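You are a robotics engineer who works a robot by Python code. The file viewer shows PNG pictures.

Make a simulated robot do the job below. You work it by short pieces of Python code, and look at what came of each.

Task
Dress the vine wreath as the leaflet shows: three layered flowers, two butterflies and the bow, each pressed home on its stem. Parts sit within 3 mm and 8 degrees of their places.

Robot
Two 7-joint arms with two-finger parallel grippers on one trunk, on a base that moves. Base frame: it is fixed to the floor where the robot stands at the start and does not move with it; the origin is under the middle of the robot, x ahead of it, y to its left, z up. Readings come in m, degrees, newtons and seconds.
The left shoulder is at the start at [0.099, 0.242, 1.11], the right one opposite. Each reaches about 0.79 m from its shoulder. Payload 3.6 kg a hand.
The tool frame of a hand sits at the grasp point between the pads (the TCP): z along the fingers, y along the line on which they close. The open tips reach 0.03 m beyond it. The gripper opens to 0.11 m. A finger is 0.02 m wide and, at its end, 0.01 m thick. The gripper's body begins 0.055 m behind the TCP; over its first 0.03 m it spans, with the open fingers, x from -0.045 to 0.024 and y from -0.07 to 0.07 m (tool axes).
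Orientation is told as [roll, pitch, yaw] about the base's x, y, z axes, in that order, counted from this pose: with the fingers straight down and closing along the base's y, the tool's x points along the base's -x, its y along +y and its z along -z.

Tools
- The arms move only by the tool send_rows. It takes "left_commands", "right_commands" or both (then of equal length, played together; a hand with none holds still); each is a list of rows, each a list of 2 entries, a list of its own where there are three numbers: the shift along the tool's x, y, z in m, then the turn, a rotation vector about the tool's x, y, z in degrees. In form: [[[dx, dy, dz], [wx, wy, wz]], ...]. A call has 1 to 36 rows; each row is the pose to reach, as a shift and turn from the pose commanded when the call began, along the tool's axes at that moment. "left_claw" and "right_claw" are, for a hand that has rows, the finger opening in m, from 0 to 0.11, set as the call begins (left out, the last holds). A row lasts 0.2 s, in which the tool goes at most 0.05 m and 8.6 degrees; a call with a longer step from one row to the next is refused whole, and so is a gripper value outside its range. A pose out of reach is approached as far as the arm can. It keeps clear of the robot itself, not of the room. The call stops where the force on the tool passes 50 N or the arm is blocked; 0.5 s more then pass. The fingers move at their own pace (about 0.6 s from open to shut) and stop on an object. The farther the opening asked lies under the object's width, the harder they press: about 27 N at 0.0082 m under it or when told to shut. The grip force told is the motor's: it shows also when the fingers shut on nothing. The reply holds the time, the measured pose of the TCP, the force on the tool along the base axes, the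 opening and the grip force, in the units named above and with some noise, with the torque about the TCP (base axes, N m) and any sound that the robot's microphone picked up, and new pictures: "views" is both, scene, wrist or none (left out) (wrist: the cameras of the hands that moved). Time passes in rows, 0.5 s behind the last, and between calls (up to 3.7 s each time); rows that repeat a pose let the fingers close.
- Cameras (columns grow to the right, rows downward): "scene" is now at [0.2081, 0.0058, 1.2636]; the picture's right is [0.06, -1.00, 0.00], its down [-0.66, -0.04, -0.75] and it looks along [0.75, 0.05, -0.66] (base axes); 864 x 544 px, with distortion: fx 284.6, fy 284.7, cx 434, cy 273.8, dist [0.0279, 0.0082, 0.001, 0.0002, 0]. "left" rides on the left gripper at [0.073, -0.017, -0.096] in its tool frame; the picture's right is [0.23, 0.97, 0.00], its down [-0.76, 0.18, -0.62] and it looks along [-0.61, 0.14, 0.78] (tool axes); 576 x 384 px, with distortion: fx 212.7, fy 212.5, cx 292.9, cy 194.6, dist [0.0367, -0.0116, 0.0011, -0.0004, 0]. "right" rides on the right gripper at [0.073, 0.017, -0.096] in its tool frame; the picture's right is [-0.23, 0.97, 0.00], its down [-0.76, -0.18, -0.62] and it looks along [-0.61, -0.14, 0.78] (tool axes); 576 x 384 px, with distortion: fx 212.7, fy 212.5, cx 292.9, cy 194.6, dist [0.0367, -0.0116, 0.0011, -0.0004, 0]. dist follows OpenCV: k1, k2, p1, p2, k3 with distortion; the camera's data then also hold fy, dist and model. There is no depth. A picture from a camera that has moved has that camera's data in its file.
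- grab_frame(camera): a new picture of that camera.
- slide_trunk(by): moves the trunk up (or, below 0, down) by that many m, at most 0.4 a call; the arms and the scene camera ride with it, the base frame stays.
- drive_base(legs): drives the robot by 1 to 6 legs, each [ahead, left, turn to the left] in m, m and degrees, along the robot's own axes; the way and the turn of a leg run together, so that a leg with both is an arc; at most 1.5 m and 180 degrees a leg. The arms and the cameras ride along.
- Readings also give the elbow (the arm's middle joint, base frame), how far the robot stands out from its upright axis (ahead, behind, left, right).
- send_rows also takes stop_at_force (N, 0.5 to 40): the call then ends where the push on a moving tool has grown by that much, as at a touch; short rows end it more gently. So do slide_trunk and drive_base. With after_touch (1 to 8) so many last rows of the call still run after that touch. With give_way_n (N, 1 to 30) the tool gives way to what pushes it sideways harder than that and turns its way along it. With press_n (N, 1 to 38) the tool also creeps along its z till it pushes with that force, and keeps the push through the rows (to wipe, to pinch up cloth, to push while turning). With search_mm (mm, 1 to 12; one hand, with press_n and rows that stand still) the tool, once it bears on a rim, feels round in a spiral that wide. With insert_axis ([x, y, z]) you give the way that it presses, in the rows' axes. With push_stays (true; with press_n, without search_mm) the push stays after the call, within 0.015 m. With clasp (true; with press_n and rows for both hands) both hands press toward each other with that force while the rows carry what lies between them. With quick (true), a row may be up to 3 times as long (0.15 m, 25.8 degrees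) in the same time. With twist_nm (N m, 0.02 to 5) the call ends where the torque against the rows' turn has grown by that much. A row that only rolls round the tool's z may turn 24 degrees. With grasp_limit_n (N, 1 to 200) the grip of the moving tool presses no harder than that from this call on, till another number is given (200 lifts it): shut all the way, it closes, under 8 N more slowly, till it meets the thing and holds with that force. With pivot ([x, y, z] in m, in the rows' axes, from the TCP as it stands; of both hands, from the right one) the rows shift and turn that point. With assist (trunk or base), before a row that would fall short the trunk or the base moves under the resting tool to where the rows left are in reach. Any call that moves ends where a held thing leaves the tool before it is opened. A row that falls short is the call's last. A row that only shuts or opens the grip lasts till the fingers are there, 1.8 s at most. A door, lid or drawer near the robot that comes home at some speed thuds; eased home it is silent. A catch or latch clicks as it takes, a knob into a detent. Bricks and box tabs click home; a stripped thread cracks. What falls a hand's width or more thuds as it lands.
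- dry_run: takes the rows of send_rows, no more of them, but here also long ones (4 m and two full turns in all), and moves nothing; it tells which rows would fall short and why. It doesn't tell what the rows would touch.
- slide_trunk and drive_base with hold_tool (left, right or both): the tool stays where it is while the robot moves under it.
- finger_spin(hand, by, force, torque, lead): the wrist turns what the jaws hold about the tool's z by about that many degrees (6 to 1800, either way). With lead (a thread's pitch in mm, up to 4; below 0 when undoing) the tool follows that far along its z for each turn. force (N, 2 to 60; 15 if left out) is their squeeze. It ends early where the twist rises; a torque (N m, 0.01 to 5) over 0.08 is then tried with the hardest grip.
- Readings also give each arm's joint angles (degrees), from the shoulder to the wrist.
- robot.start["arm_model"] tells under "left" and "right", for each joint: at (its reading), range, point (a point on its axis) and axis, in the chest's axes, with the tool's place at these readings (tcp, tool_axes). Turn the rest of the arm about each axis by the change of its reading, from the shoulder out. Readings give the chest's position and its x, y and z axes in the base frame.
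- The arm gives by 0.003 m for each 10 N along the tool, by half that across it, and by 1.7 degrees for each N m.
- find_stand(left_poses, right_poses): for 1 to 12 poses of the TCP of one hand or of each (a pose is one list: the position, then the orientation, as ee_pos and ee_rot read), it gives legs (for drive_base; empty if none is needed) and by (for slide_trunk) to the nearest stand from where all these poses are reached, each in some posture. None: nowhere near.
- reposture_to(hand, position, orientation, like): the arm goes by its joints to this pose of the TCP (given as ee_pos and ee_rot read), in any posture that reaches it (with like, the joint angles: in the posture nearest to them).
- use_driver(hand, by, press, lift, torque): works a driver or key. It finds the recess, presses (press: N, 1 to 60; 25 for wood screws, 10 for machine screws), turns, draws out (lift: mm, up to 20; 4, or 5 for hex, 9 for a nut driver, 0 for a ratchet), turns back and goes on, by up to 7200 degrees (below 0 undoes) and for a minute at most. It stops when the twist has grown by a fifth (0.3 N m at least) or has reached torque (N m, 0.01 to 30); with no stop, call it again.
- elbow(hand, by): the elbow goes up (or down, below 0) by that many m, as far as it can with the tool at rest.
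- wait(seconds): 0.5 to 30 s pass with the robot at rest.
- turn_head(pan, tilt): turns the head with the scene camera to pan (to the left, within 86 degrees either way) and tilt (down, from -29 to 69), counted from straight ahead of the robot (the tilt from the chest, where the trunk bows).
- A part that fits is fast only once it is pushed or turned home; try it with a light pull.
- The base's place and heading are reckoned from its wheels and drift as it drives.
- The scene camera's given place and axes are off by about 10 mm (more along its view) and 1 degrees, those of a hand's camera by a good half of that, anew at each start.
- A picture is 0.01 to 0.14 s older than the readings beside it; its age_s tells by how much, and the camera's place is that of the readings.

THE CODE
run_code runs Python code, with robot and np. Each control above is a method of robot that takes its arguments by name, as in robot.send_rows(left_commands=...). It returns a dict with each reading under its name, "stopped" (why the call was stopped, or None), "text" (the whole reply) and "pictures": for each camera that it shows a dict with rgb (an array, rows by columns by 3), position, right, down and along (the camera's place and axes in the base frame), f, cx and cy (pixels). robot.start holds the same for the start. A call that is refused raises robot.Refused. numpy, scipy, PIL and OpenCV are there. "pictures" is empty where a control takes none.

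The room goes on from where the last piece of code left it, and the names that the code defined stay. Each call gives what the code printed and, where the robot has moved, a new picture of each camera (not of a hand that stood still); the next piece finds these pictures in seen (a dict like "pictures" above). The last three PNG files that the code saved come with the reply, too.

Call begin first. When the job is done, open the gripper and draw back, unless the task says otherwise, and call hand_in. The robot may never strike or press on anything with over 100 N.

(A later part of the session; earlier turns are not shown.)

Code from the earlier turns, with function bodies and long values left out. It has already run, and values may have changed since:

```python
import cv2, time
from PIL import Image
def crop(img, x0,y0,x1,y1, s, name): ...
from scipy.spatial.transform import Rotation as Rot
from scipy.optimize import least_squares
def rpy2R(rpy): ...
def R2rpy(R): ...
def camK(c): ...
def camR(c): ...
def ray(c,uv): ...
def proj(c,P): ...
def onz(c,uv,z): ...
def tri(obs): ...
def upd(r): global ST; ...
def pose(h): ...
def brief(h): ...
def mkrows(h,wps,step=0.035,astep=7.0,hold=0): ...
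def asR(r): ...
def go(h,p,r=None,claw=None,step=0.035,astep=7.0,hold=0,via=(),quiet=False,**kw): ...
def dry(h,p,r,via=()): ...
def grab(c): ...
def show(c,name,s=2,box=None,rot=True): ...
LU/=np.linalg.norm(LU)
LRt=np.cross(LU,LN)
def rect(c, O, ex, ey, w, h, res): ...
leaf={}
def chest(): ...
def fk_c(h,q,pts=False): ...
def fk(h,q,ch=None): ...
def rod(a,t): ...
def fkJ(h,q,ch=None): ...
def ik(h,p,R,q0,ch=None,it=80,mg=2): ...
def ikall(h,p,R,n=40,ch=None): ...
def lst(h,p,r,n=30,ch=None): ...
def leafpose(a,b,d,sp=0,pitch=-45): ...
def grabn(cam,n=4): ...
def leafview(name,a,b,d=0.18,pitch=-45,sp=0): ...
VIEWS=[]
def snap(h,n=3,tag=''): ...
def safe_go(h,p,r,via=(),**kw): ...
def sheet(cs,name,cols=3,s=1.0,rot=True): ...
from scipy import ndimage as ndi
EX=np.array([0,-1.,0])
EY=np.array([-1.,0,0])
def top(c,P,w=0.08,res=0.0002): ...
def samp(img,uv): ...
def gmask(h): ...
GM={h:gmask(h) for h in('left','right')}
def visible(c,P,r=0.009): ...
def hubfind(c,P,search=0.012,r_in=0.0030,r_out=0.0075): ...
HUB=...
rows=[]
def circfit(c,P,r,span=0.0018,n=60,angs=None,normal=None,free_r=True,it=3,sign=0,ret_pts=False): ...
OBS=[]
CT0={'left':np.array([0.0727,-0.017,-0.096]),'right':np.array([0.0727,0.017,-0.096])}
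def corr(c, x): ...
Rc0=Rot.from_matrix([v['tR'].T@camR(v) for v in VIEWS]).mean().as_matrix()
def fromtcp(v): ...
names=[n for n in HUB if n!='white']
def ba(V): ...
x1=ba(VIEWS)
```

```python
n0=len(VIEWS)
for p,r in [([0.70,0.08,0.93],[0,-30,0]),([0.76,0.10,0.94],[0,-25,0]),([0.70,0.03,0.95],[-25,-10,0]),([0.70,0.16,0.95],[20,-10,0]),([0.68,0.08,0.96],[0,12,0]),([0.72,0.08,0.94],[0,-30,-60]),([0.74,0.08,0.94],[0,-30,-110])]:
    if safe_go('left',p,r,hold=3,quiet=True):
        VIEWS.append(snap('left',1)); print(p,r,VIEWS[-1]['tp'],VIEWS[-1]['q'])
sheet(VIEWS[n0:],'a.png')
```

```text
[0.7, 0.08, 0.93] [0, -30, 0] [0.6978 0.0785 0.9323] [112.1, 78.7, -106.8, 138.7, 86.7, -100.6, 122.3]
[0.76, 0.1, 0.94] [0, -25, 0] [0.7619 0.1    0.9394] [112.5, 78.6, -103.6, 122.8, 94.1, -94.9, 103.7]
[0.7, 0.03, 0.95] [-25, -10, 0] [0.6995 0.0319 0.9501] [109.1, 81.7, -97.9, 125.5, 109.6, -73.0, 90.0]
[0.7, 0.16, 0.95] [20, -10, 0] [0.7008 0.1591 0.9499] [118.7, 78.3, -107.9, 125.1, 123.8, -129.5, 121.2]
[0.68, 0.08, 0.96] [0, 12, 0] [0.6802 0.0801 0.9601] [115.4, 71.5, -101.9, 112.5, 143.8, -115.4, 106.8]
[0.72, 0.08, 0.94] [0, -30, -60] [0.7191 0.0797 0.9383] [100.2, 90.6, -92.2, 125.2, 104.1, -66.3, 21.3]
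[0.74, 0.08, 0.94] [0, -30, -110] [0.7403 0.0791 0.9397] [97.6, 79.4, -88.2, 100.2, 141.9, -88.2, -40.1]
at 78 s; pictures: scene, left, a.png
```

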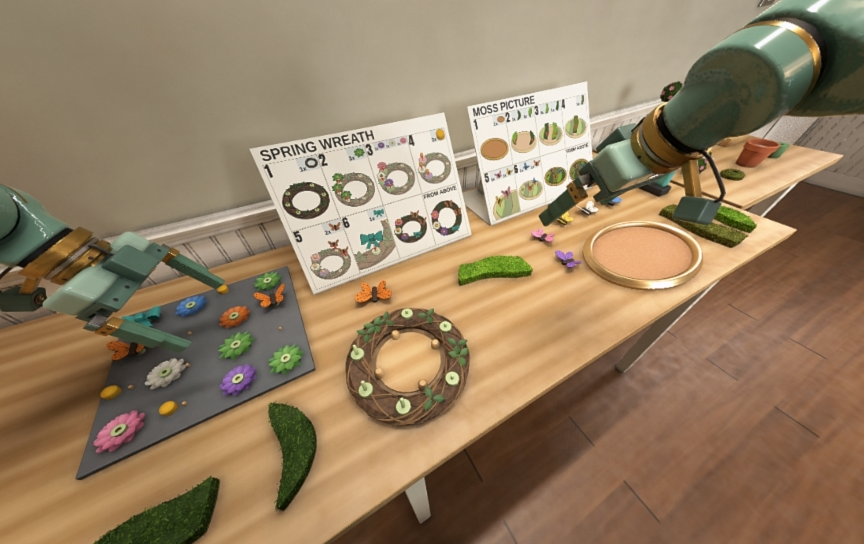

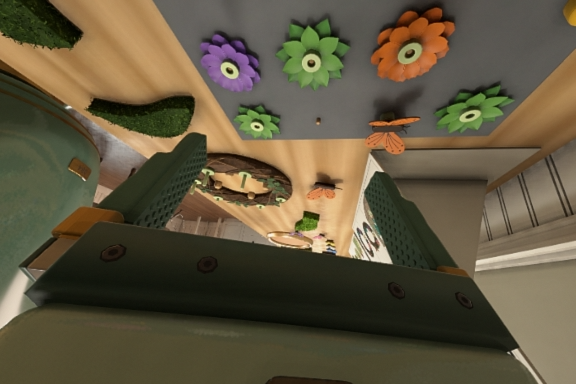

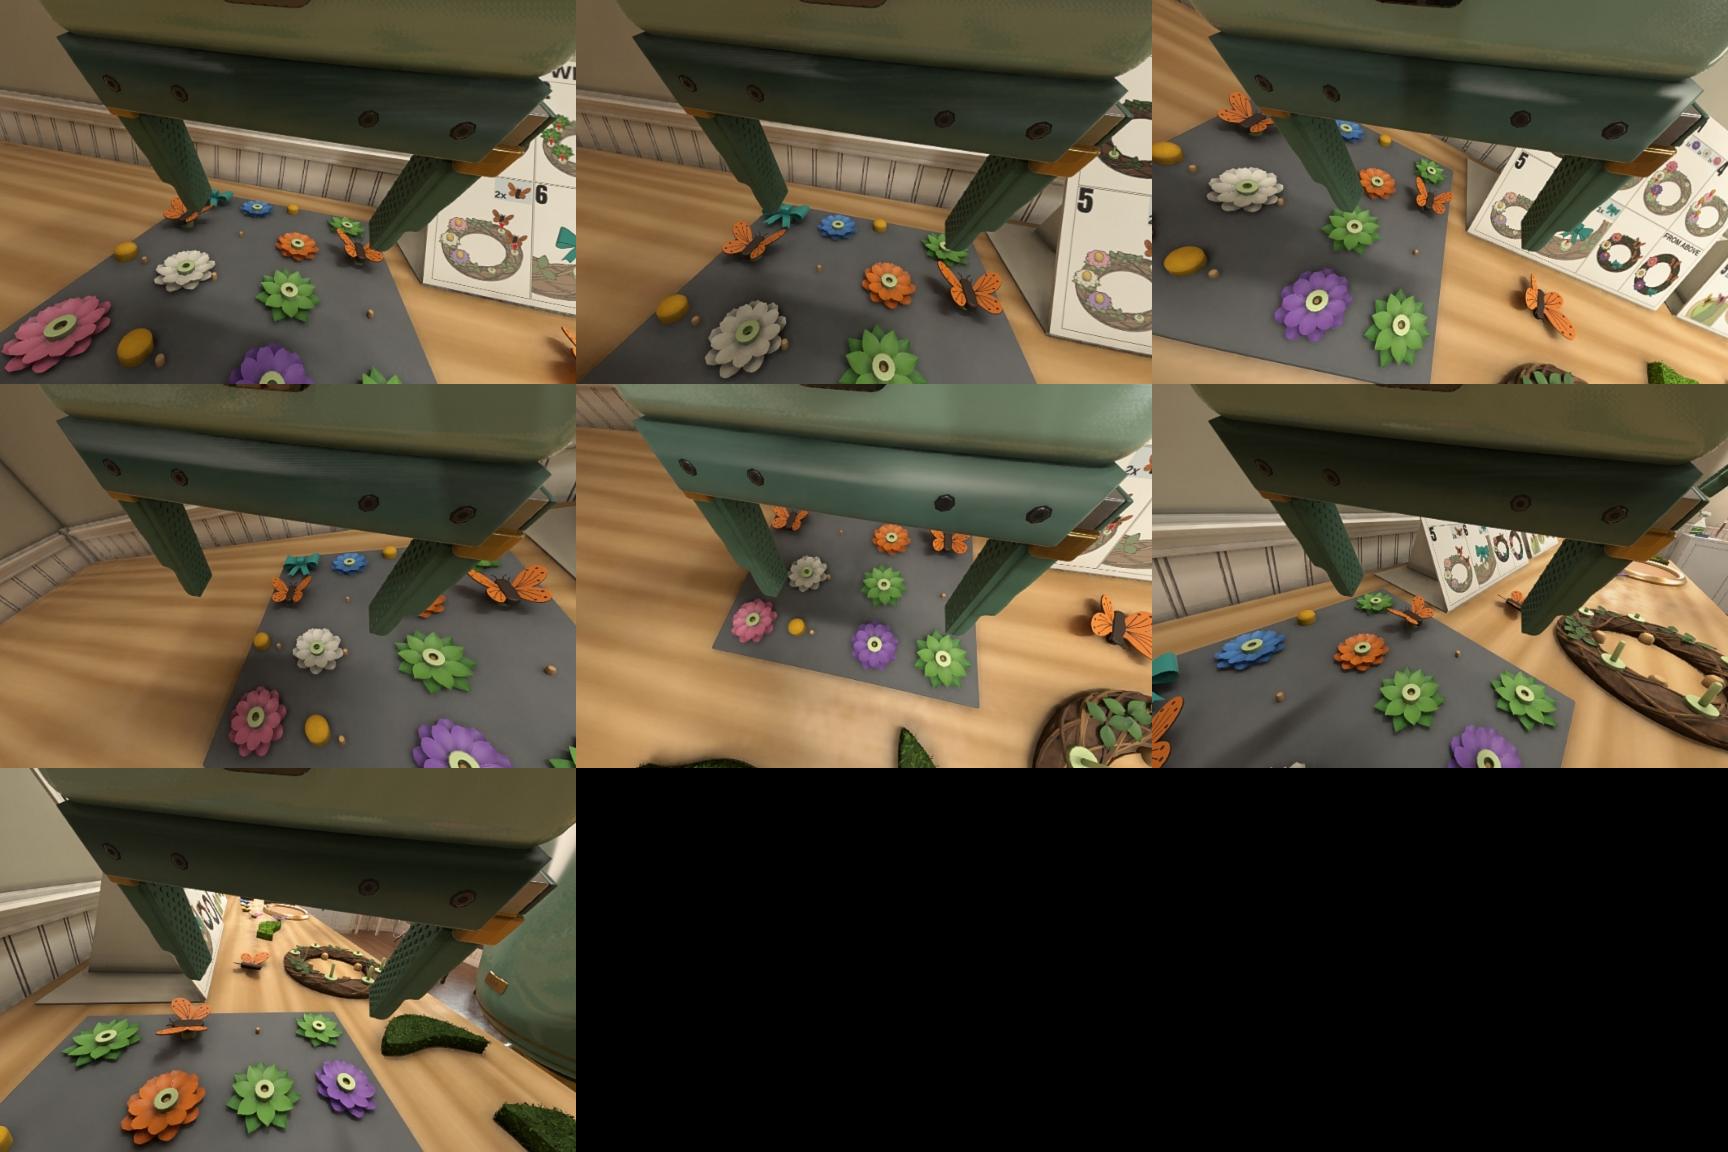

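```python
for n,P in zip(names,x1[6:].reshape(-1,3)): HUB[n]=[P[0],P[1],0.82]
def collect():
    global OBS
    OBS=[]
    for n,P in HUB.items():
        for i,v in enumerate(VIEWS):
            if visible(v,P):
                Q,s=hubfind(v,P,0.007); Q2,r,e=circfit(v,Q,0.0078,sign=(0 if n=='white' else -1))
                if e<0.00025 and abs(r-0.0078)<0.0004: OBS.append((n,i,proj(v,Q2),r,e))
collect(); print(len(OBS))
def blend(v,a):
    t=fromtcp(v); d=dict(v); d['position']=(1-a)*v['position']+a*t['position']
    Ra,Rb=camR(v),camR(t); R=Ra@Rot.from_rotvec(a*Rot.from_matrix(Ra.T@Rb).as_rotvec()).as_matrix()
    d['right'],d['down'],d['along']=R.T; return d
x1=ba(VIEWS); x2=ba([fromtcp(v) for v in VIEWS]); x3=ba([blend(v,0.5) for v in VIEWS])
D=np.array([np.r_[(v['tR'].T@(v['position']-v['tp']))*1e3, Rot.from_matrix(v['tR'].T@camR(v)@Rc0.T).as_rotvec(degrees=True)] for v in VIEWS]); print(D.mean(0),D.std(0))
```

```text
80
rms 0.5733046098358545 [ 3.8096  0.134  -0.1866] [ 0.0767 -0.8647 -0.3628]
[[ 0.6672 -0.009   0.8187]
 [ 0.6659  0.065   0.818 ]
 [ 0.6635  0.2136  0.8179]
 [ 0.7399  0.0665  0.8175]
 [ 0.8147  0.0678  0.8174]
 [ 0.8871  0.144   0.8179]
 [ 0.8887  0.0005  0.8179]]
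0 [-0.33 -0.11] [0.66 0.17]
1 [-1.02  0.25] [0.49 0.04]
2 [ 0.15 -0.17] [0.23 0.05]
3 [ 0.61 -0.7 ] [0.07 0.15]
4 [ 0.24 -0.36] [0.26 0.17]
5 [-0.27  0.04] [0.12 0.14]
6 [0.13 0.18] [0.16 0.26]
7 [-0.85  0.25] [0.15 0.18]
8 [-0.32  0.23] [0.15 0.25]
9 [-0.11 -0.51] [0.4  0.14]
10 [0.35 1.34] [0.09 0.67]
11 [ 0.73 -0.27] [0.18 0.09]
12 [-0.05 -0.68] [0.21 0.19]
13 [0.54 0.27] [0.11 0.24]
14 [-0.81 -0.12] [0.52 0.2 ]
15 [0.99 0.31] [0.15 0.2 ]
rms 0.4989259151965761 [ 2.574  -1.0626  1.6039] [ 0.0752 -0.7949  0.0121]
[[ 0.6663 -0.0077  0.8177]
 [ 0.6653  0.0657  0.8176]
 [ 0.6635  0.2132  0.8177]
 [ 0.7392  0.0671  0.8176]
 [ 0.813   0.0681  0.8176]
 [ 0.8859  0.1434  0.8174]
 [ 0.8862  0.0006  0.8176]]
0 [0.29 0.07] [0.2  0.18]
1 [0.06 0.64] [0.25 0.13]
2 [-0.22  0.38] [0.25 0.05]
3 [ 0.9  -0.57] [0.27 0.09]
4 [-0.45  0.39] [0.2  0.12]
5 [-0.44 -0.32] [0.22 0.08]
6 [ 0.91 -0.22] [0.1  0.02]
7 [ 0.62 -0.05] [0.11 0.08]
8 [-0.6   0.37] [0.26 0.19]
9 [ 0.64 -0.07] [0.35 0.2 ]
10 [ 0.82 -0.4 ] [0.08 0.1 ]
11 [-0.42 -0.34] [0.24 0.13]
12 [-0.81 -0.52] [0.32 0.21]
13 [0.08 0.06] [0.42 0.25]
14 [0.06 0.28] [0.19 0.1 ]
15 [-0.55  0.2 ] [0.37 0.11]
rms 0.3746956769375107 [ 3.2036 -0.4562  0.7354] [ 0.0772 -0.8328 -0.1766]
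[[ 0.6668 -0.0083  0.8182]
 [ 0.6656  0.0653  0.8178]
 [ 0.6635  0.2134  0.8178]
 [ 0.7396  0.0669  0.8176]
 [ 0.8138  0.068   0.8175]
 [ 0.8864  0.1437  0.8177]
 [ 0.8874  0.0006  0.8178]]
0 [-0.02 -0.02] [0.44 0.05]
1 [-0.5   0.44] [0.19 0.05]
2 [-0.04  0.08] [0.25 0.  ]
3 [ 0.75 -0.64] [0.16 0.08]
4 [-0.1   0.02] [0.22 0.13]
5 [-0.35 -0.14] [0.13 0.05]
6 [ 0.52 -0.02] [0.08 0.13]
7 [-0.11  0.1 ] [0.06 0.12]
8 [-0.46  0.29] [0.12 0.06]
9 [ 0.27 -0.28] [0.34 0.06]
10 [0.59 0.48] [0.07 0.29]
11 [ 0.16 -0.3 ] [0.09 0.06]
12 [-0.44 -0.6 ] [0.27 0.01]
13 [0.31 0.17] [0.23 0.24]
14 [-0.38  0.08] [0.17 0.07]
15 [0.22 0.25] [0.18 0.15]
[ 72.3298 -17.1719 -95.6711  -0.0048   0.017    0.0086] [0.761  0.9404 1.0274 0.0781 0.0777 0.0932]
at 78 s; pictures: none, as the robot has not moved
```

```python
XC={'left':x3[:6].copy()}
n0=len(VIEWS)
for p,r in [([0.62,-0.08,0.96],[0,0,-90]),([0.58,-0.17,0.94],[0,0,-90]),([0.57,-0.19,0.95],[0,0,-45]),([0.60,-0.20,0.95],[0,0,-15]),([0.56,-0.17,0.95],[0,0,-140]),([0.54,-0.18,0.95],[0,0,-190]),([0.56,-0.19,1.02],[0,0,-120]),([0.60,-0.14,0.92],[0,-25,-110]),([0.60,-0.17,0.92],[0,-25,-65])]:
    if safe_go('left',p,r,hold=3,quiet=True):
        VIEWS.append(snap('left',1)); print(p,r,VIEWS[-1]['tp'],VIEWS[-1]['q'])
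sheet(VIEWS[n0:],'a.png')
```

```text
[0.62, -0.08, 0.96] [0, 0, -90] [ 0.6201 -0.0785  0.9618] [118.0, 45.2, -102.5, 119.7, 130.2, -100.6, 41.6]
[0.58, -0.17, 0.94] [0, 0, -90] [ 0.5807 -0.1692  0.9401] [114.4, 26.6, -102.3, 110.8, 126.9, -95.6, 49.0]
[0.57, -0.19, 0.95] [0, 0, -45] [ 0.5701 -0.19    0.9485] [122.8, 20.4, -110.0, 108.3, 130.1, -86.5, 90.5]
[0.6, -0.2, 0.95] [0, 0, -15] [ 0.5995 -0.2015  0.9501] [125.8, 18.6, -115.4, 101.3, 133.9, -82.4, 110.5]
[0.56, -0.17, 0.95] [0, 0, -140] [ 0.5585 -0.1714  0.9499] [108.7, 26.4, -93.4, 113.8, 128.6, -105.5, 8.2]
[0.54, -0.18, 0.95] [0, 0, -190] [ 0.542  -0.1779  0.9509] [101.1, 23.6, -85.1, 114.3, 130.1, -116.1, -33.0]
[0.56, -0.19, 1.02] [0, 0, -120] [ 0.5582 -0.1892  1.0215] [121.4, 22.5, -95.7, 107.7, 140.2, -104.3, 24.3]
[0.6, -0.14, 0.92] [0, -25, -110] [ 0.6021 -0.1388  0.919 ] [94.9, 48.8, -87.7, 120.0, 111.2, -77.1, 9.4]
[0.6, -0.17, 0.92] [0, -25, -65] [ 0.5978 -0.1723  0.9196] [100.5, 39.8, -94.6, 125.6, 90.5, -83.2, 77.0]
at 100 s; pictures: scene, left, a.png
```

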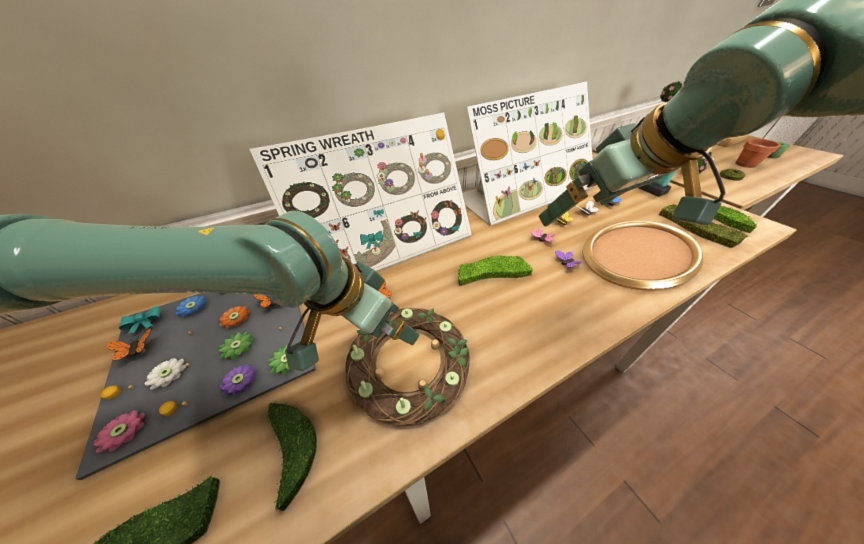

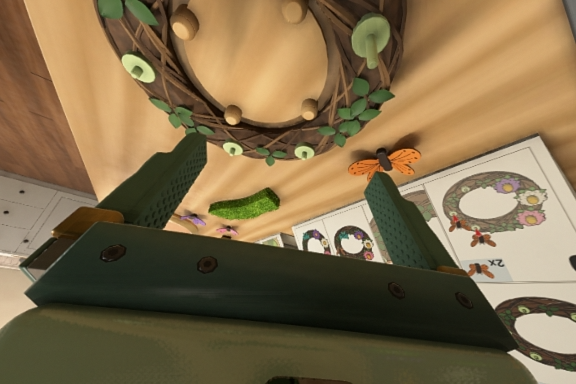

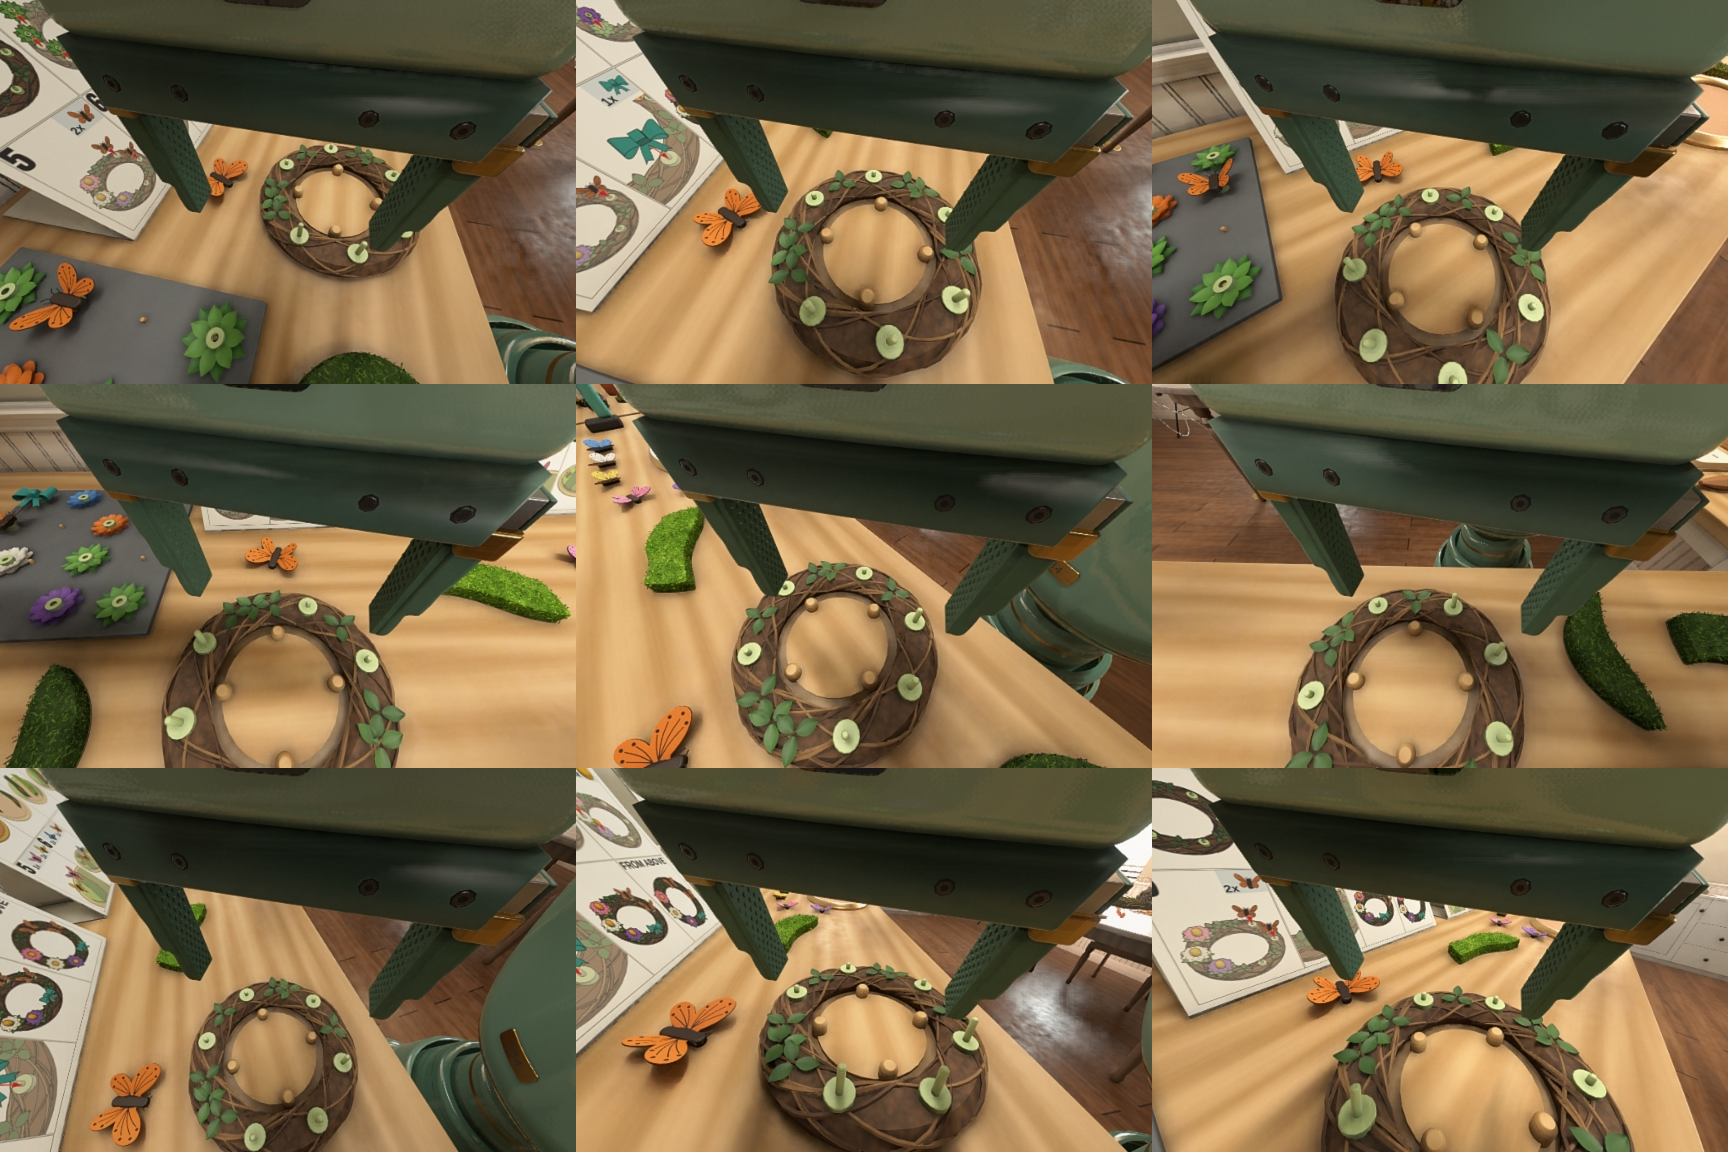

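```python
def cam(v,a=0.55):
    return corr(blend(v,a),XC[v['hand']])
STEM=dict(s1=[0.609,-0.124,0.825],s2=[0.546,-0.117,0.825],s3=[0.493,-0.161,0.825],s4=[0.500,-0.250,0.825],s5=[0.592,-0.292,0.825],s6=[0.655,-0.239,0.825])
WV=list(range(16,25))
rows=[]
for n,P in STEM.items():
    row=[]
    for i in WV:
        v=cam(VIEWS[i]); im=top(v,P,0.051,0.0003).copy()
        if not visible(v,P,0.012): im//=2
        row.append(im[:170,:170])
    rows.append(np.hstack(row))
Image.fromarray(np.vstack(rows)).save('a.png')
```

```text
at 100 s; pictures: a.png
```

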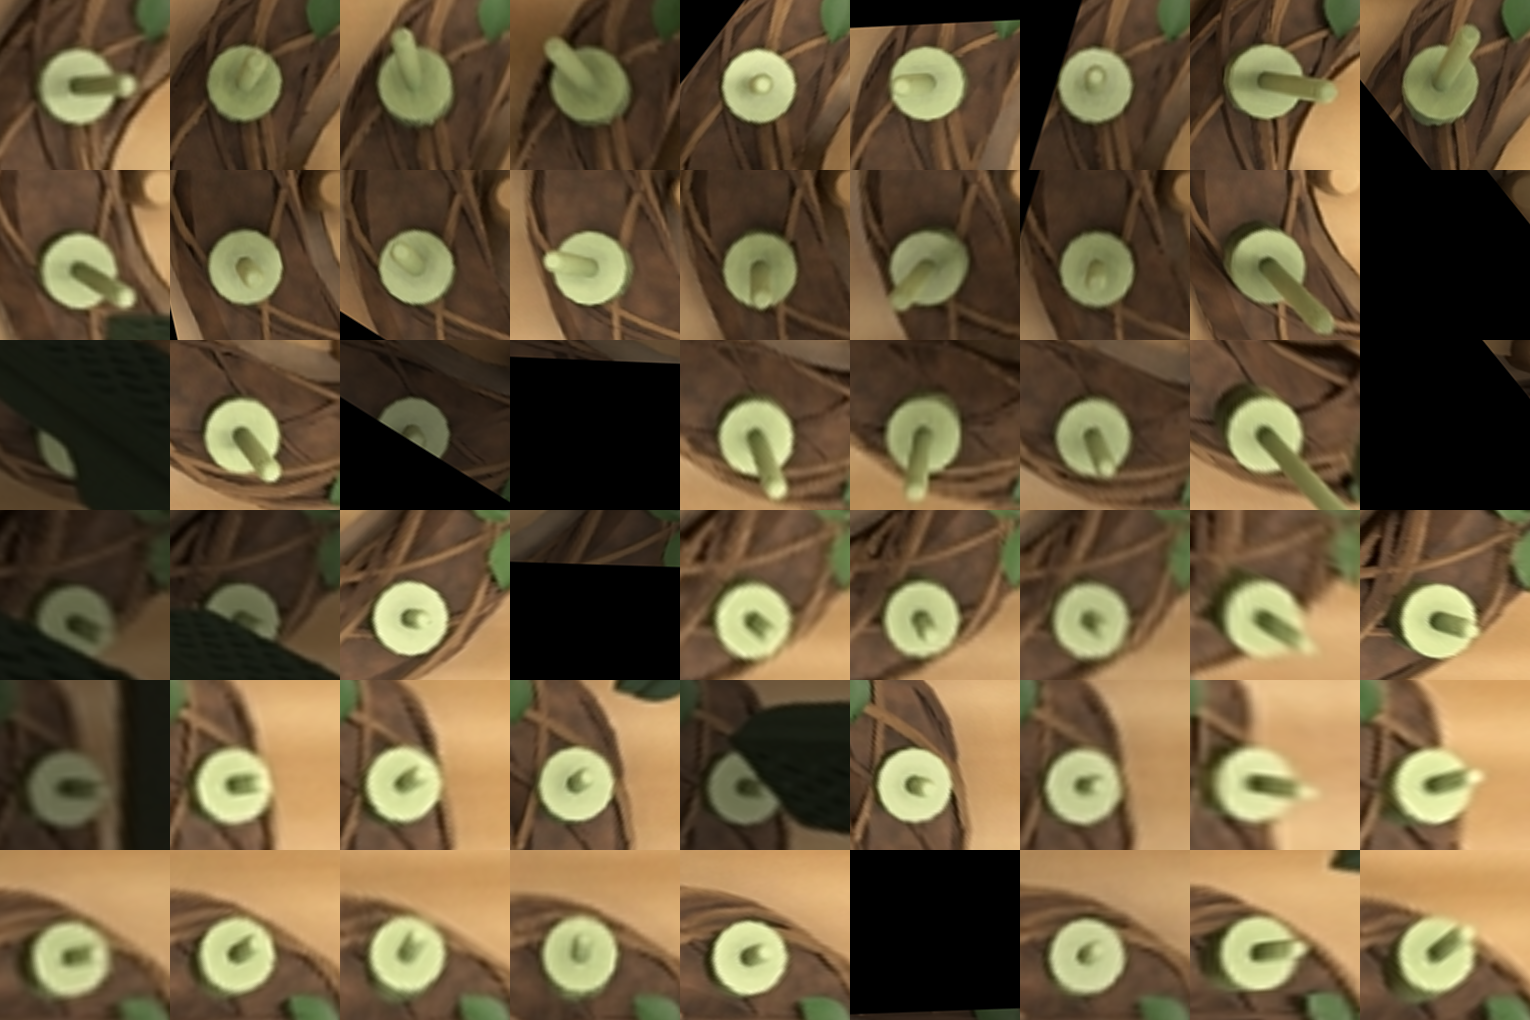

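```python
off=dict(s1=(75,85),s2=(77,98),s3=(74,97),s4=(72,110),s5=(63,105),s6=(68,106))
for n in STEM: STEM[n]=np.array(STEM[n])+EX*(off[n][0]-85)*0.0003+EY*(off[n][1]-85)*0.0003
for n,P in zip(names,x3[6:].reshape(-1,3)): HUB[n]=P.copy()
FEAT={**{n:np.array(HUB[n],float) for n in names},**STEM}
RAD={n:(0.011 if n in STEM else 0.0078) for n in FEAT}
def detect(v,feats=None,span=0.0022,maxe=0.00022):
    o={}
    for n in (feats or FEAT):
        P=FEAT[n]
        if not visible(v,P,RAD[n]+0.001): continue
        d=P-v['position']; 
        if np.linalg.norm(d)>0.33 or -d[2]/np.linalg.norm(d)<0.45: continue
        Q,r,e=circfit(v,P,RAD[n],span=span,sign=-1)
        if e<maxe and abs(r-RAD[n])<0.0004 and np.linalg.norm(Q-P)<0.004: o[n]=(proj(v,Q),r,e)
    return o
def bigba(idx,DXY=None,verbose=True):
    global FEAT
    fn=list(FEAT); base={i:blend(VIEWS[i],0.55) for i in idx}
    det={i:detect(corr(corr(base[i],XC['left']),VIEWS[i].get('dx',np.zeros(6)))) for i in idx}
    def f(x):
        Pn=x[6:6+3*len(fn)].reshape(-1,3); dv=x[6+3*len(fn):].reshape(-1,6); out=[]
        for k,i in enumerate(idx):
            if det[i]:
                c=corr(corr(base[i],x[:6]),dv[k])
                out.append(((proj(c,Pn[[fn.index(n) for n in det[i]]])-np.array([o[0] for o in det[i].values()]))/0.12).ravel())
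        out.append((dv/np.array([4e-4]*3+[np.radians(0.06)]*3)).ravel())
        return np.concatenate(out)
    x0=np.r_[XC['left'],np.array([FEAT[n] for n in fn]).ravel(),np.concatenate([VIEWS[i].get('dx',np.zeros(6)) for i in idx])]
    s=least_squares(f,x0,x_scale=1e-3,loss='soft_l1',f_scale=2)
    x=s.x; XC['left']=x[:6].copy(); nobs=sum(len(d) for d in det.values())
    for k,n in enumerate(fn): FEAT[n]=x[6+3*k:9+3*k].copy()
    dv=x[6+3*len(fn):].reshape(-1,6)
    for k,i in enumerate(idx): VIEWS[i]['dx']=dv[k].copy()
    cov=np.linalg.inv(s.jac.T@s.jac)
    print('nobs',nobs,'rms px',0.12*np.sqrt(np.mean(s.fun[:2*nobs]**2)),'XC',x[:3]*1e3,np.degrees(x[3:6]),'+-',np.sqrt(np.diag(cov))[:3]*1e3,'dv',dv[:,:3].std(0)*1e3,np.degrees(dv[:,3:].std(0)))
    if verbose:
        for n in fn: print(n,FEAT[n],sum(n in d for d in det.values()),np.round(np.mean([d[n][1] for d in det.values() if n in d])*1e3,2))
def camb(i): return corr(cam(VIEWS[i]),VIEWS[i].get('dx',np.zeros(6)))
bigba(list(range(25)),verbose=False); bigba(list(range(25)))
```

```text
nobs 102 rms px 0.04721949775393716 XC [2.4044 0.003  0.8413] [ 0.1517 -0.6393 -0.1444] +- [0.2106 0.3682 0.3408] dv [0.3338 0.2686 0.3985] [0.0212 0.0334 0.0334]
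nobs 103 rms px 0.047060326129750064 XC [2.4162 0.0208 0.8516] [ 0.1571 -0.6434 -0.1423] +- [0.2126 0.3718 0.3467] dv [0.3358 0.2706 0.3973] [0.0211 0.033  0.0332]
g1 [ 0.6669 -0.0083  0.8183] 13 7.89
purple [0.6656 0.0653 0.8182] 11 7.9
pink [0.6634 0.2132 0.8182] 6 7.85
g2 [0.7395 0.0669 0.8181] 14 7.87
orange [0.8136 0.0682 0.8179] 13 7.88
blue [0.8864 0.1438 0.8179] 4 7.93
g3 [0.8876 0.0006 0.8177] 2 7.97
s1 [ 0.6092 -0.1215  0.8261] 8 10.94
s2 [ 0.5422 -0.115   0.8263] 7 10.91
s3 [ 0.4902 -0.1577  0.8265] 5 10.97
s4 [ 0.4932 -0.2456  0.8262] 6 10.93
s5 [ 0.5859 -0.2853  0.826 ] 6 10.93
s6 [ 0.6488 -0.2337  0.8259] 8 10.96
at 100 s; pictures: none, as the robot has not moved
```

```python
def side(c,P,w=0.05,h=0.05,res=0.0002,grid=True,z0=None):
    P=np.array(P,float); d=P-c['position']; d[2]=0; d/=np.linalg.norm(d); ex=np.cross(d,[0,0,1.])
    im=rect(c,P,ex,np.array([0,0,-1.]),w,h,res).copy()
    if grid:
        for z in np.arange(np.ceil((P[2]-h/2)/0.005)*0.005,P[2]+h/2,0.005):
            j=int(round((P[2]+h/2-z)/res)); cv2.line(im,(0,j),(14,j),(255,255,255),1); cv2.putText(im,'%d'%round(z*1000),(16,j+4),0,0.35,(255,255,255),1)
        i=int(round(w/2/res)); im[::6,i]=(255,0,0)
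    return im[:int(round(h/res)),:int(round(w/res))]
def tile(ims,name,cols=5):
    ims=list(ims)
    while len(ims)%cols: ims.append(np.zeros_like(ims[0]))
    Image.fromarray(np.vstack([np.hstack(ims[i:i+cols]) for i in range(0,len(ims),cols)])).save(name)
ims=[side(camb(i),FEAT[n]+[0,0,0.012],0.04,0.05,0.000125) for n,i in[('s1',23),('s2',23),('s3',23),('s1',24),('s3',20),('s4',24),('s4',23),('s5',24),('s6',24),('s6',23)]]
tile(ims,'a.png')
rows=[]
for z in (0.808,0.811,0.814,0.817,0.820):
    ims=[top(camb(i),[0.7395,0.0669,z],0.066,0.0002)[:330,:330].astype(float) for i in (0,3,4,5,6,9,14,15)]
    rows.append(np.mean(ims,0).astype(np.uint8))
for z in (0.808,0.811,0.814,0.817,0.820):
    ims=[top(camb(i),[0.6656,0.0653,z],0.066,0.0002)[:330,:330].astype(float) for i in (0,3,4,5,6,11,13,15)]
    rows.append(np.mean(ims,0).astype(np.uint8))
tile(rows,'b.png')
```

```text
at 100 s; pictures: a.png, b.png
```

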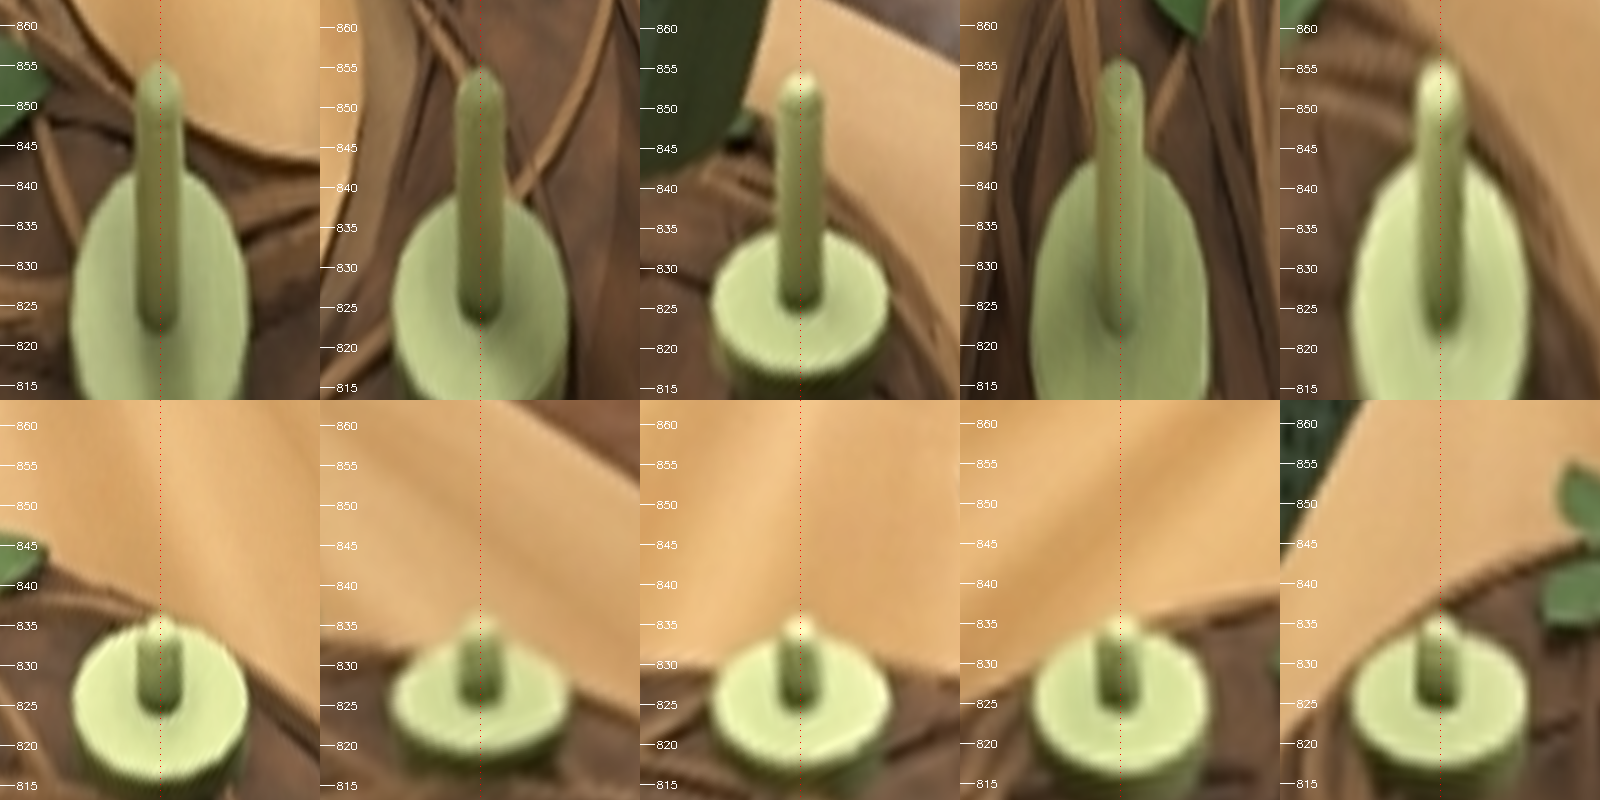

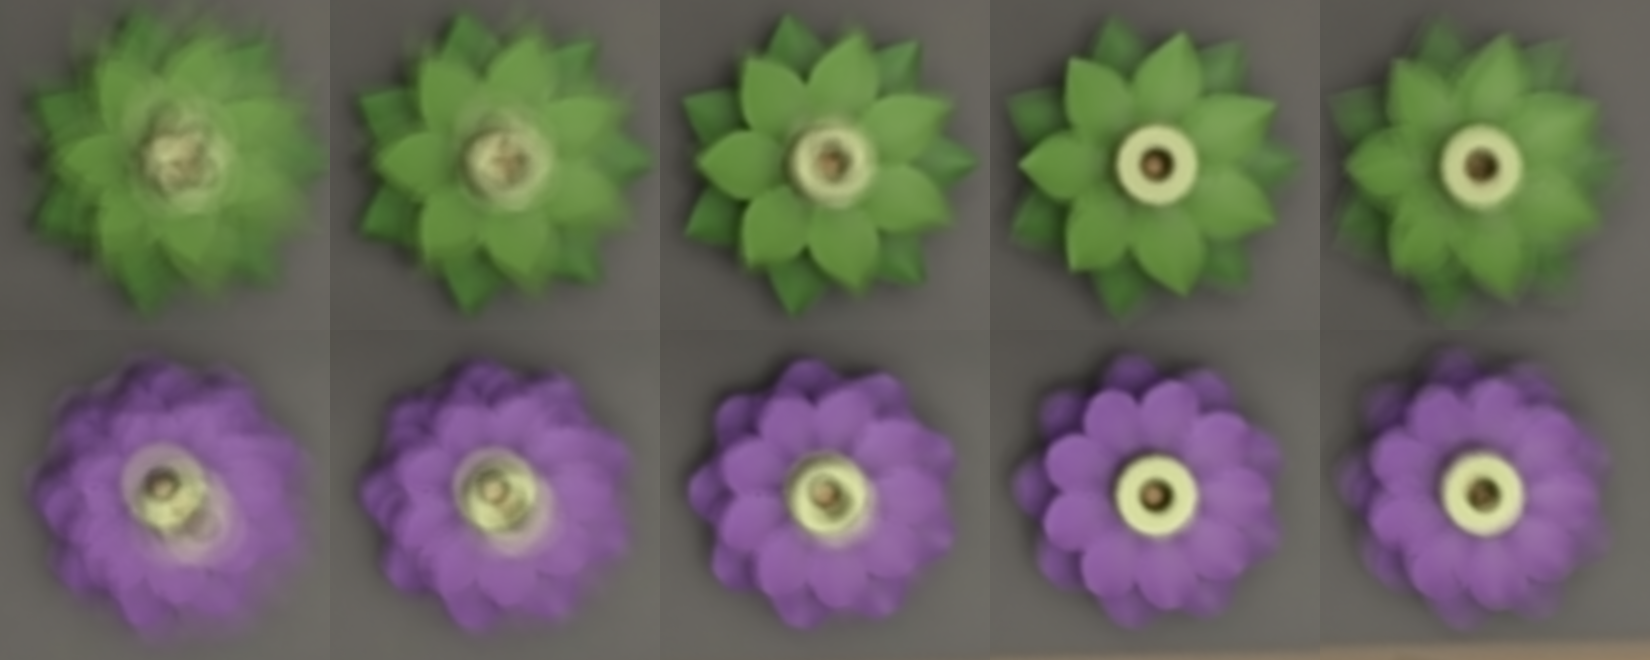

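```python
c=leaf['l78']; Q,_,_=leafpose(0.16,-0.115,0.18)
im=rect(c,Q-LRt*0.025,LRt,-LU,0.22,0.15,0.00015)
# panel frame corners in this rectified picture -> true rectangle (panel 91 x 120 mm or so, aspect fitted from the round wreath)
g=cv2.cvtColor(im,cv2.COLOR_RGB2GRAY).astype(float)
def hline(y0,xs):
    pts=[(x,y0-18+np.argmin(ndi.gaussian_filter1d(g[y0-18:y0+18,x-4:x+5].mean(1),2.5))) for x in xs]; pts=np.array(pts,float); a,b=np.polyfit(pts[:,0],pts[:,1],1); return np.array([a,-1,b])
def vline(x0,ys):
    pts=[(x0-14+np.argmin(ndi.gaussian_filter1d(g[y-4:y+5,x0-14:x0+14].mean(0),2.5)),y) for y in ys]; pts=np.array(pts,float); a,b=np.polyfit(pts[:,1],pts[:,0],1); return np.array([-1,a,b])
Lt=hline(52,range(700,1430,12));Lb=hline(853,range(720,1440,12));Ll=vline(838,range(160,840,12));Lr=vline(1450,range(160,840,12))
def X(a,b): p=np.cross(a,b); return p[:2]/p[2]
src=np.array([X(Lt,Ll),X(Lt,Lr),X(Lb,Lr),X(Lb,Ll)],np.float32); print(src)
H=cv2.getPerspectiveTransform(src,np.array([[0,0],[1230,0],[1230,1600],[0,1600]],np.float32))
pan=cv2.warpPerspective(im,H,(1230,1600),flags=cv2.INTER_CUBIC)
Image.fromarray(pan[300:1500]).save('a.png')
SP=np.array([FEAT['s%d'%i] for i in range(1,7)])
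s=least_squares(lambda x:np.hypot(*(SP[:,:2]-x[:2]).T)-x[2],[0.57,-0.2,0.088]); WC=s.x[:2]; print(s.x,s.fun)
print('stem angles from +x',np.degrees(np.arctan2(SP[:,1]-WC[1],SP[:,0]-WC[0])))
```

```text
[[ 836.7042   55.4757]
 [1444.92     51.2328]
 [1457.0577  853.487 ]
 [ 838.0665  853.5888]]
[ 0.5679 -0.1992  0.088 ] [-0.  0.  0. -0.  0. -0.]
stem angles from +x [  61.9965  106.9719  151.9106 -148.114   -78.1623  -23.1428]
at 100 s; pictures: a.png
```

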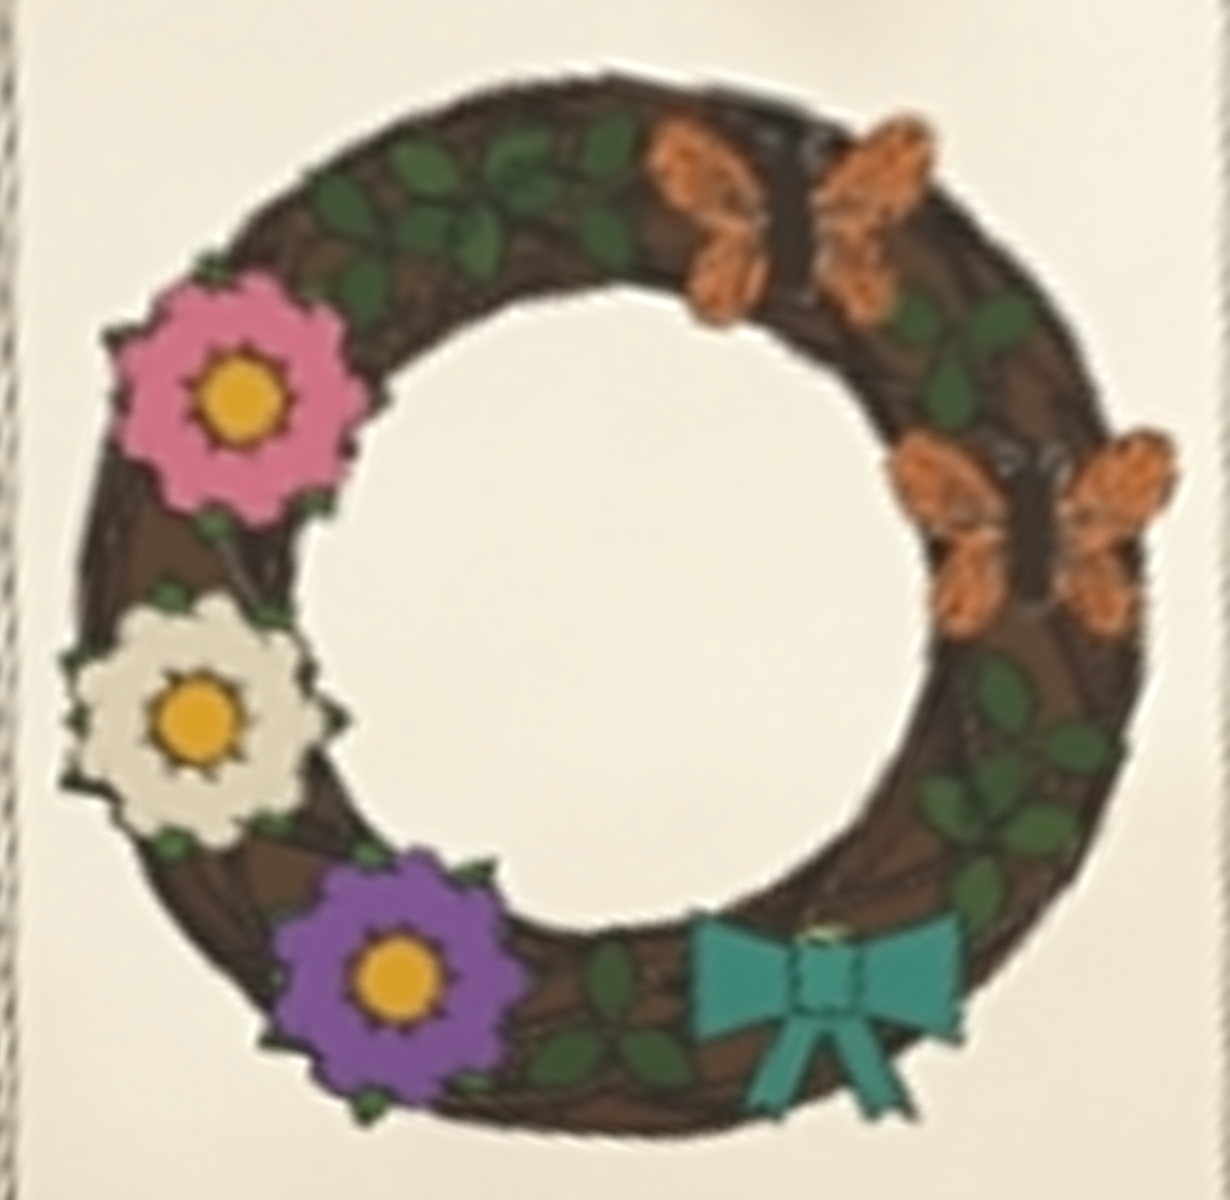

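```python
WH=1.9
def meantop(P,w=0.066,res=0.0002,idx=range(16),r=0.02,med=True):
    N=int(round(w/res)); ims=[top(camb(i),P,w,res)[:N,:N].astype(float) for i in idx if visible(camb(i),P,r) and np.linalg.norm(camb(i)['position']-P)<0.3]
    if not ims: return np.zeros((N,N,3),np.uint8)
    im=(np.median(ims,0) if med else np.mean(ims,0)).astype(np.uint8); cv2.putText(im,'%d z%.0f'%(len(ims),P[2]*1e3),(3,14),0,0.45,(255,255,255),1); return im
ims=[meantop(np.r_[FEAT[n][:2],0.8135]) for n in('g1','g2','g3','purple','pink')]
for z in(0.804,0.806,0.808,0.810,0.812): ims.append(meantop(np.array([0.813,0.142,z]),0.033,0.0001,r=0.006,med=False))
for z in(0.812,0.814,0.816,0.818,0.820): ims.append(meantop(np.array([0.738,0.169,z])))
for z in(0.808,0.812,0.816,0.819,0.822): ims.append(meantop(np.array([0.666,0.152,z]),0.05,0.05/330,r=0.01,med=False))
tile(ims,'a.png')
```

```text
at 100 s; pictures: a.png
```

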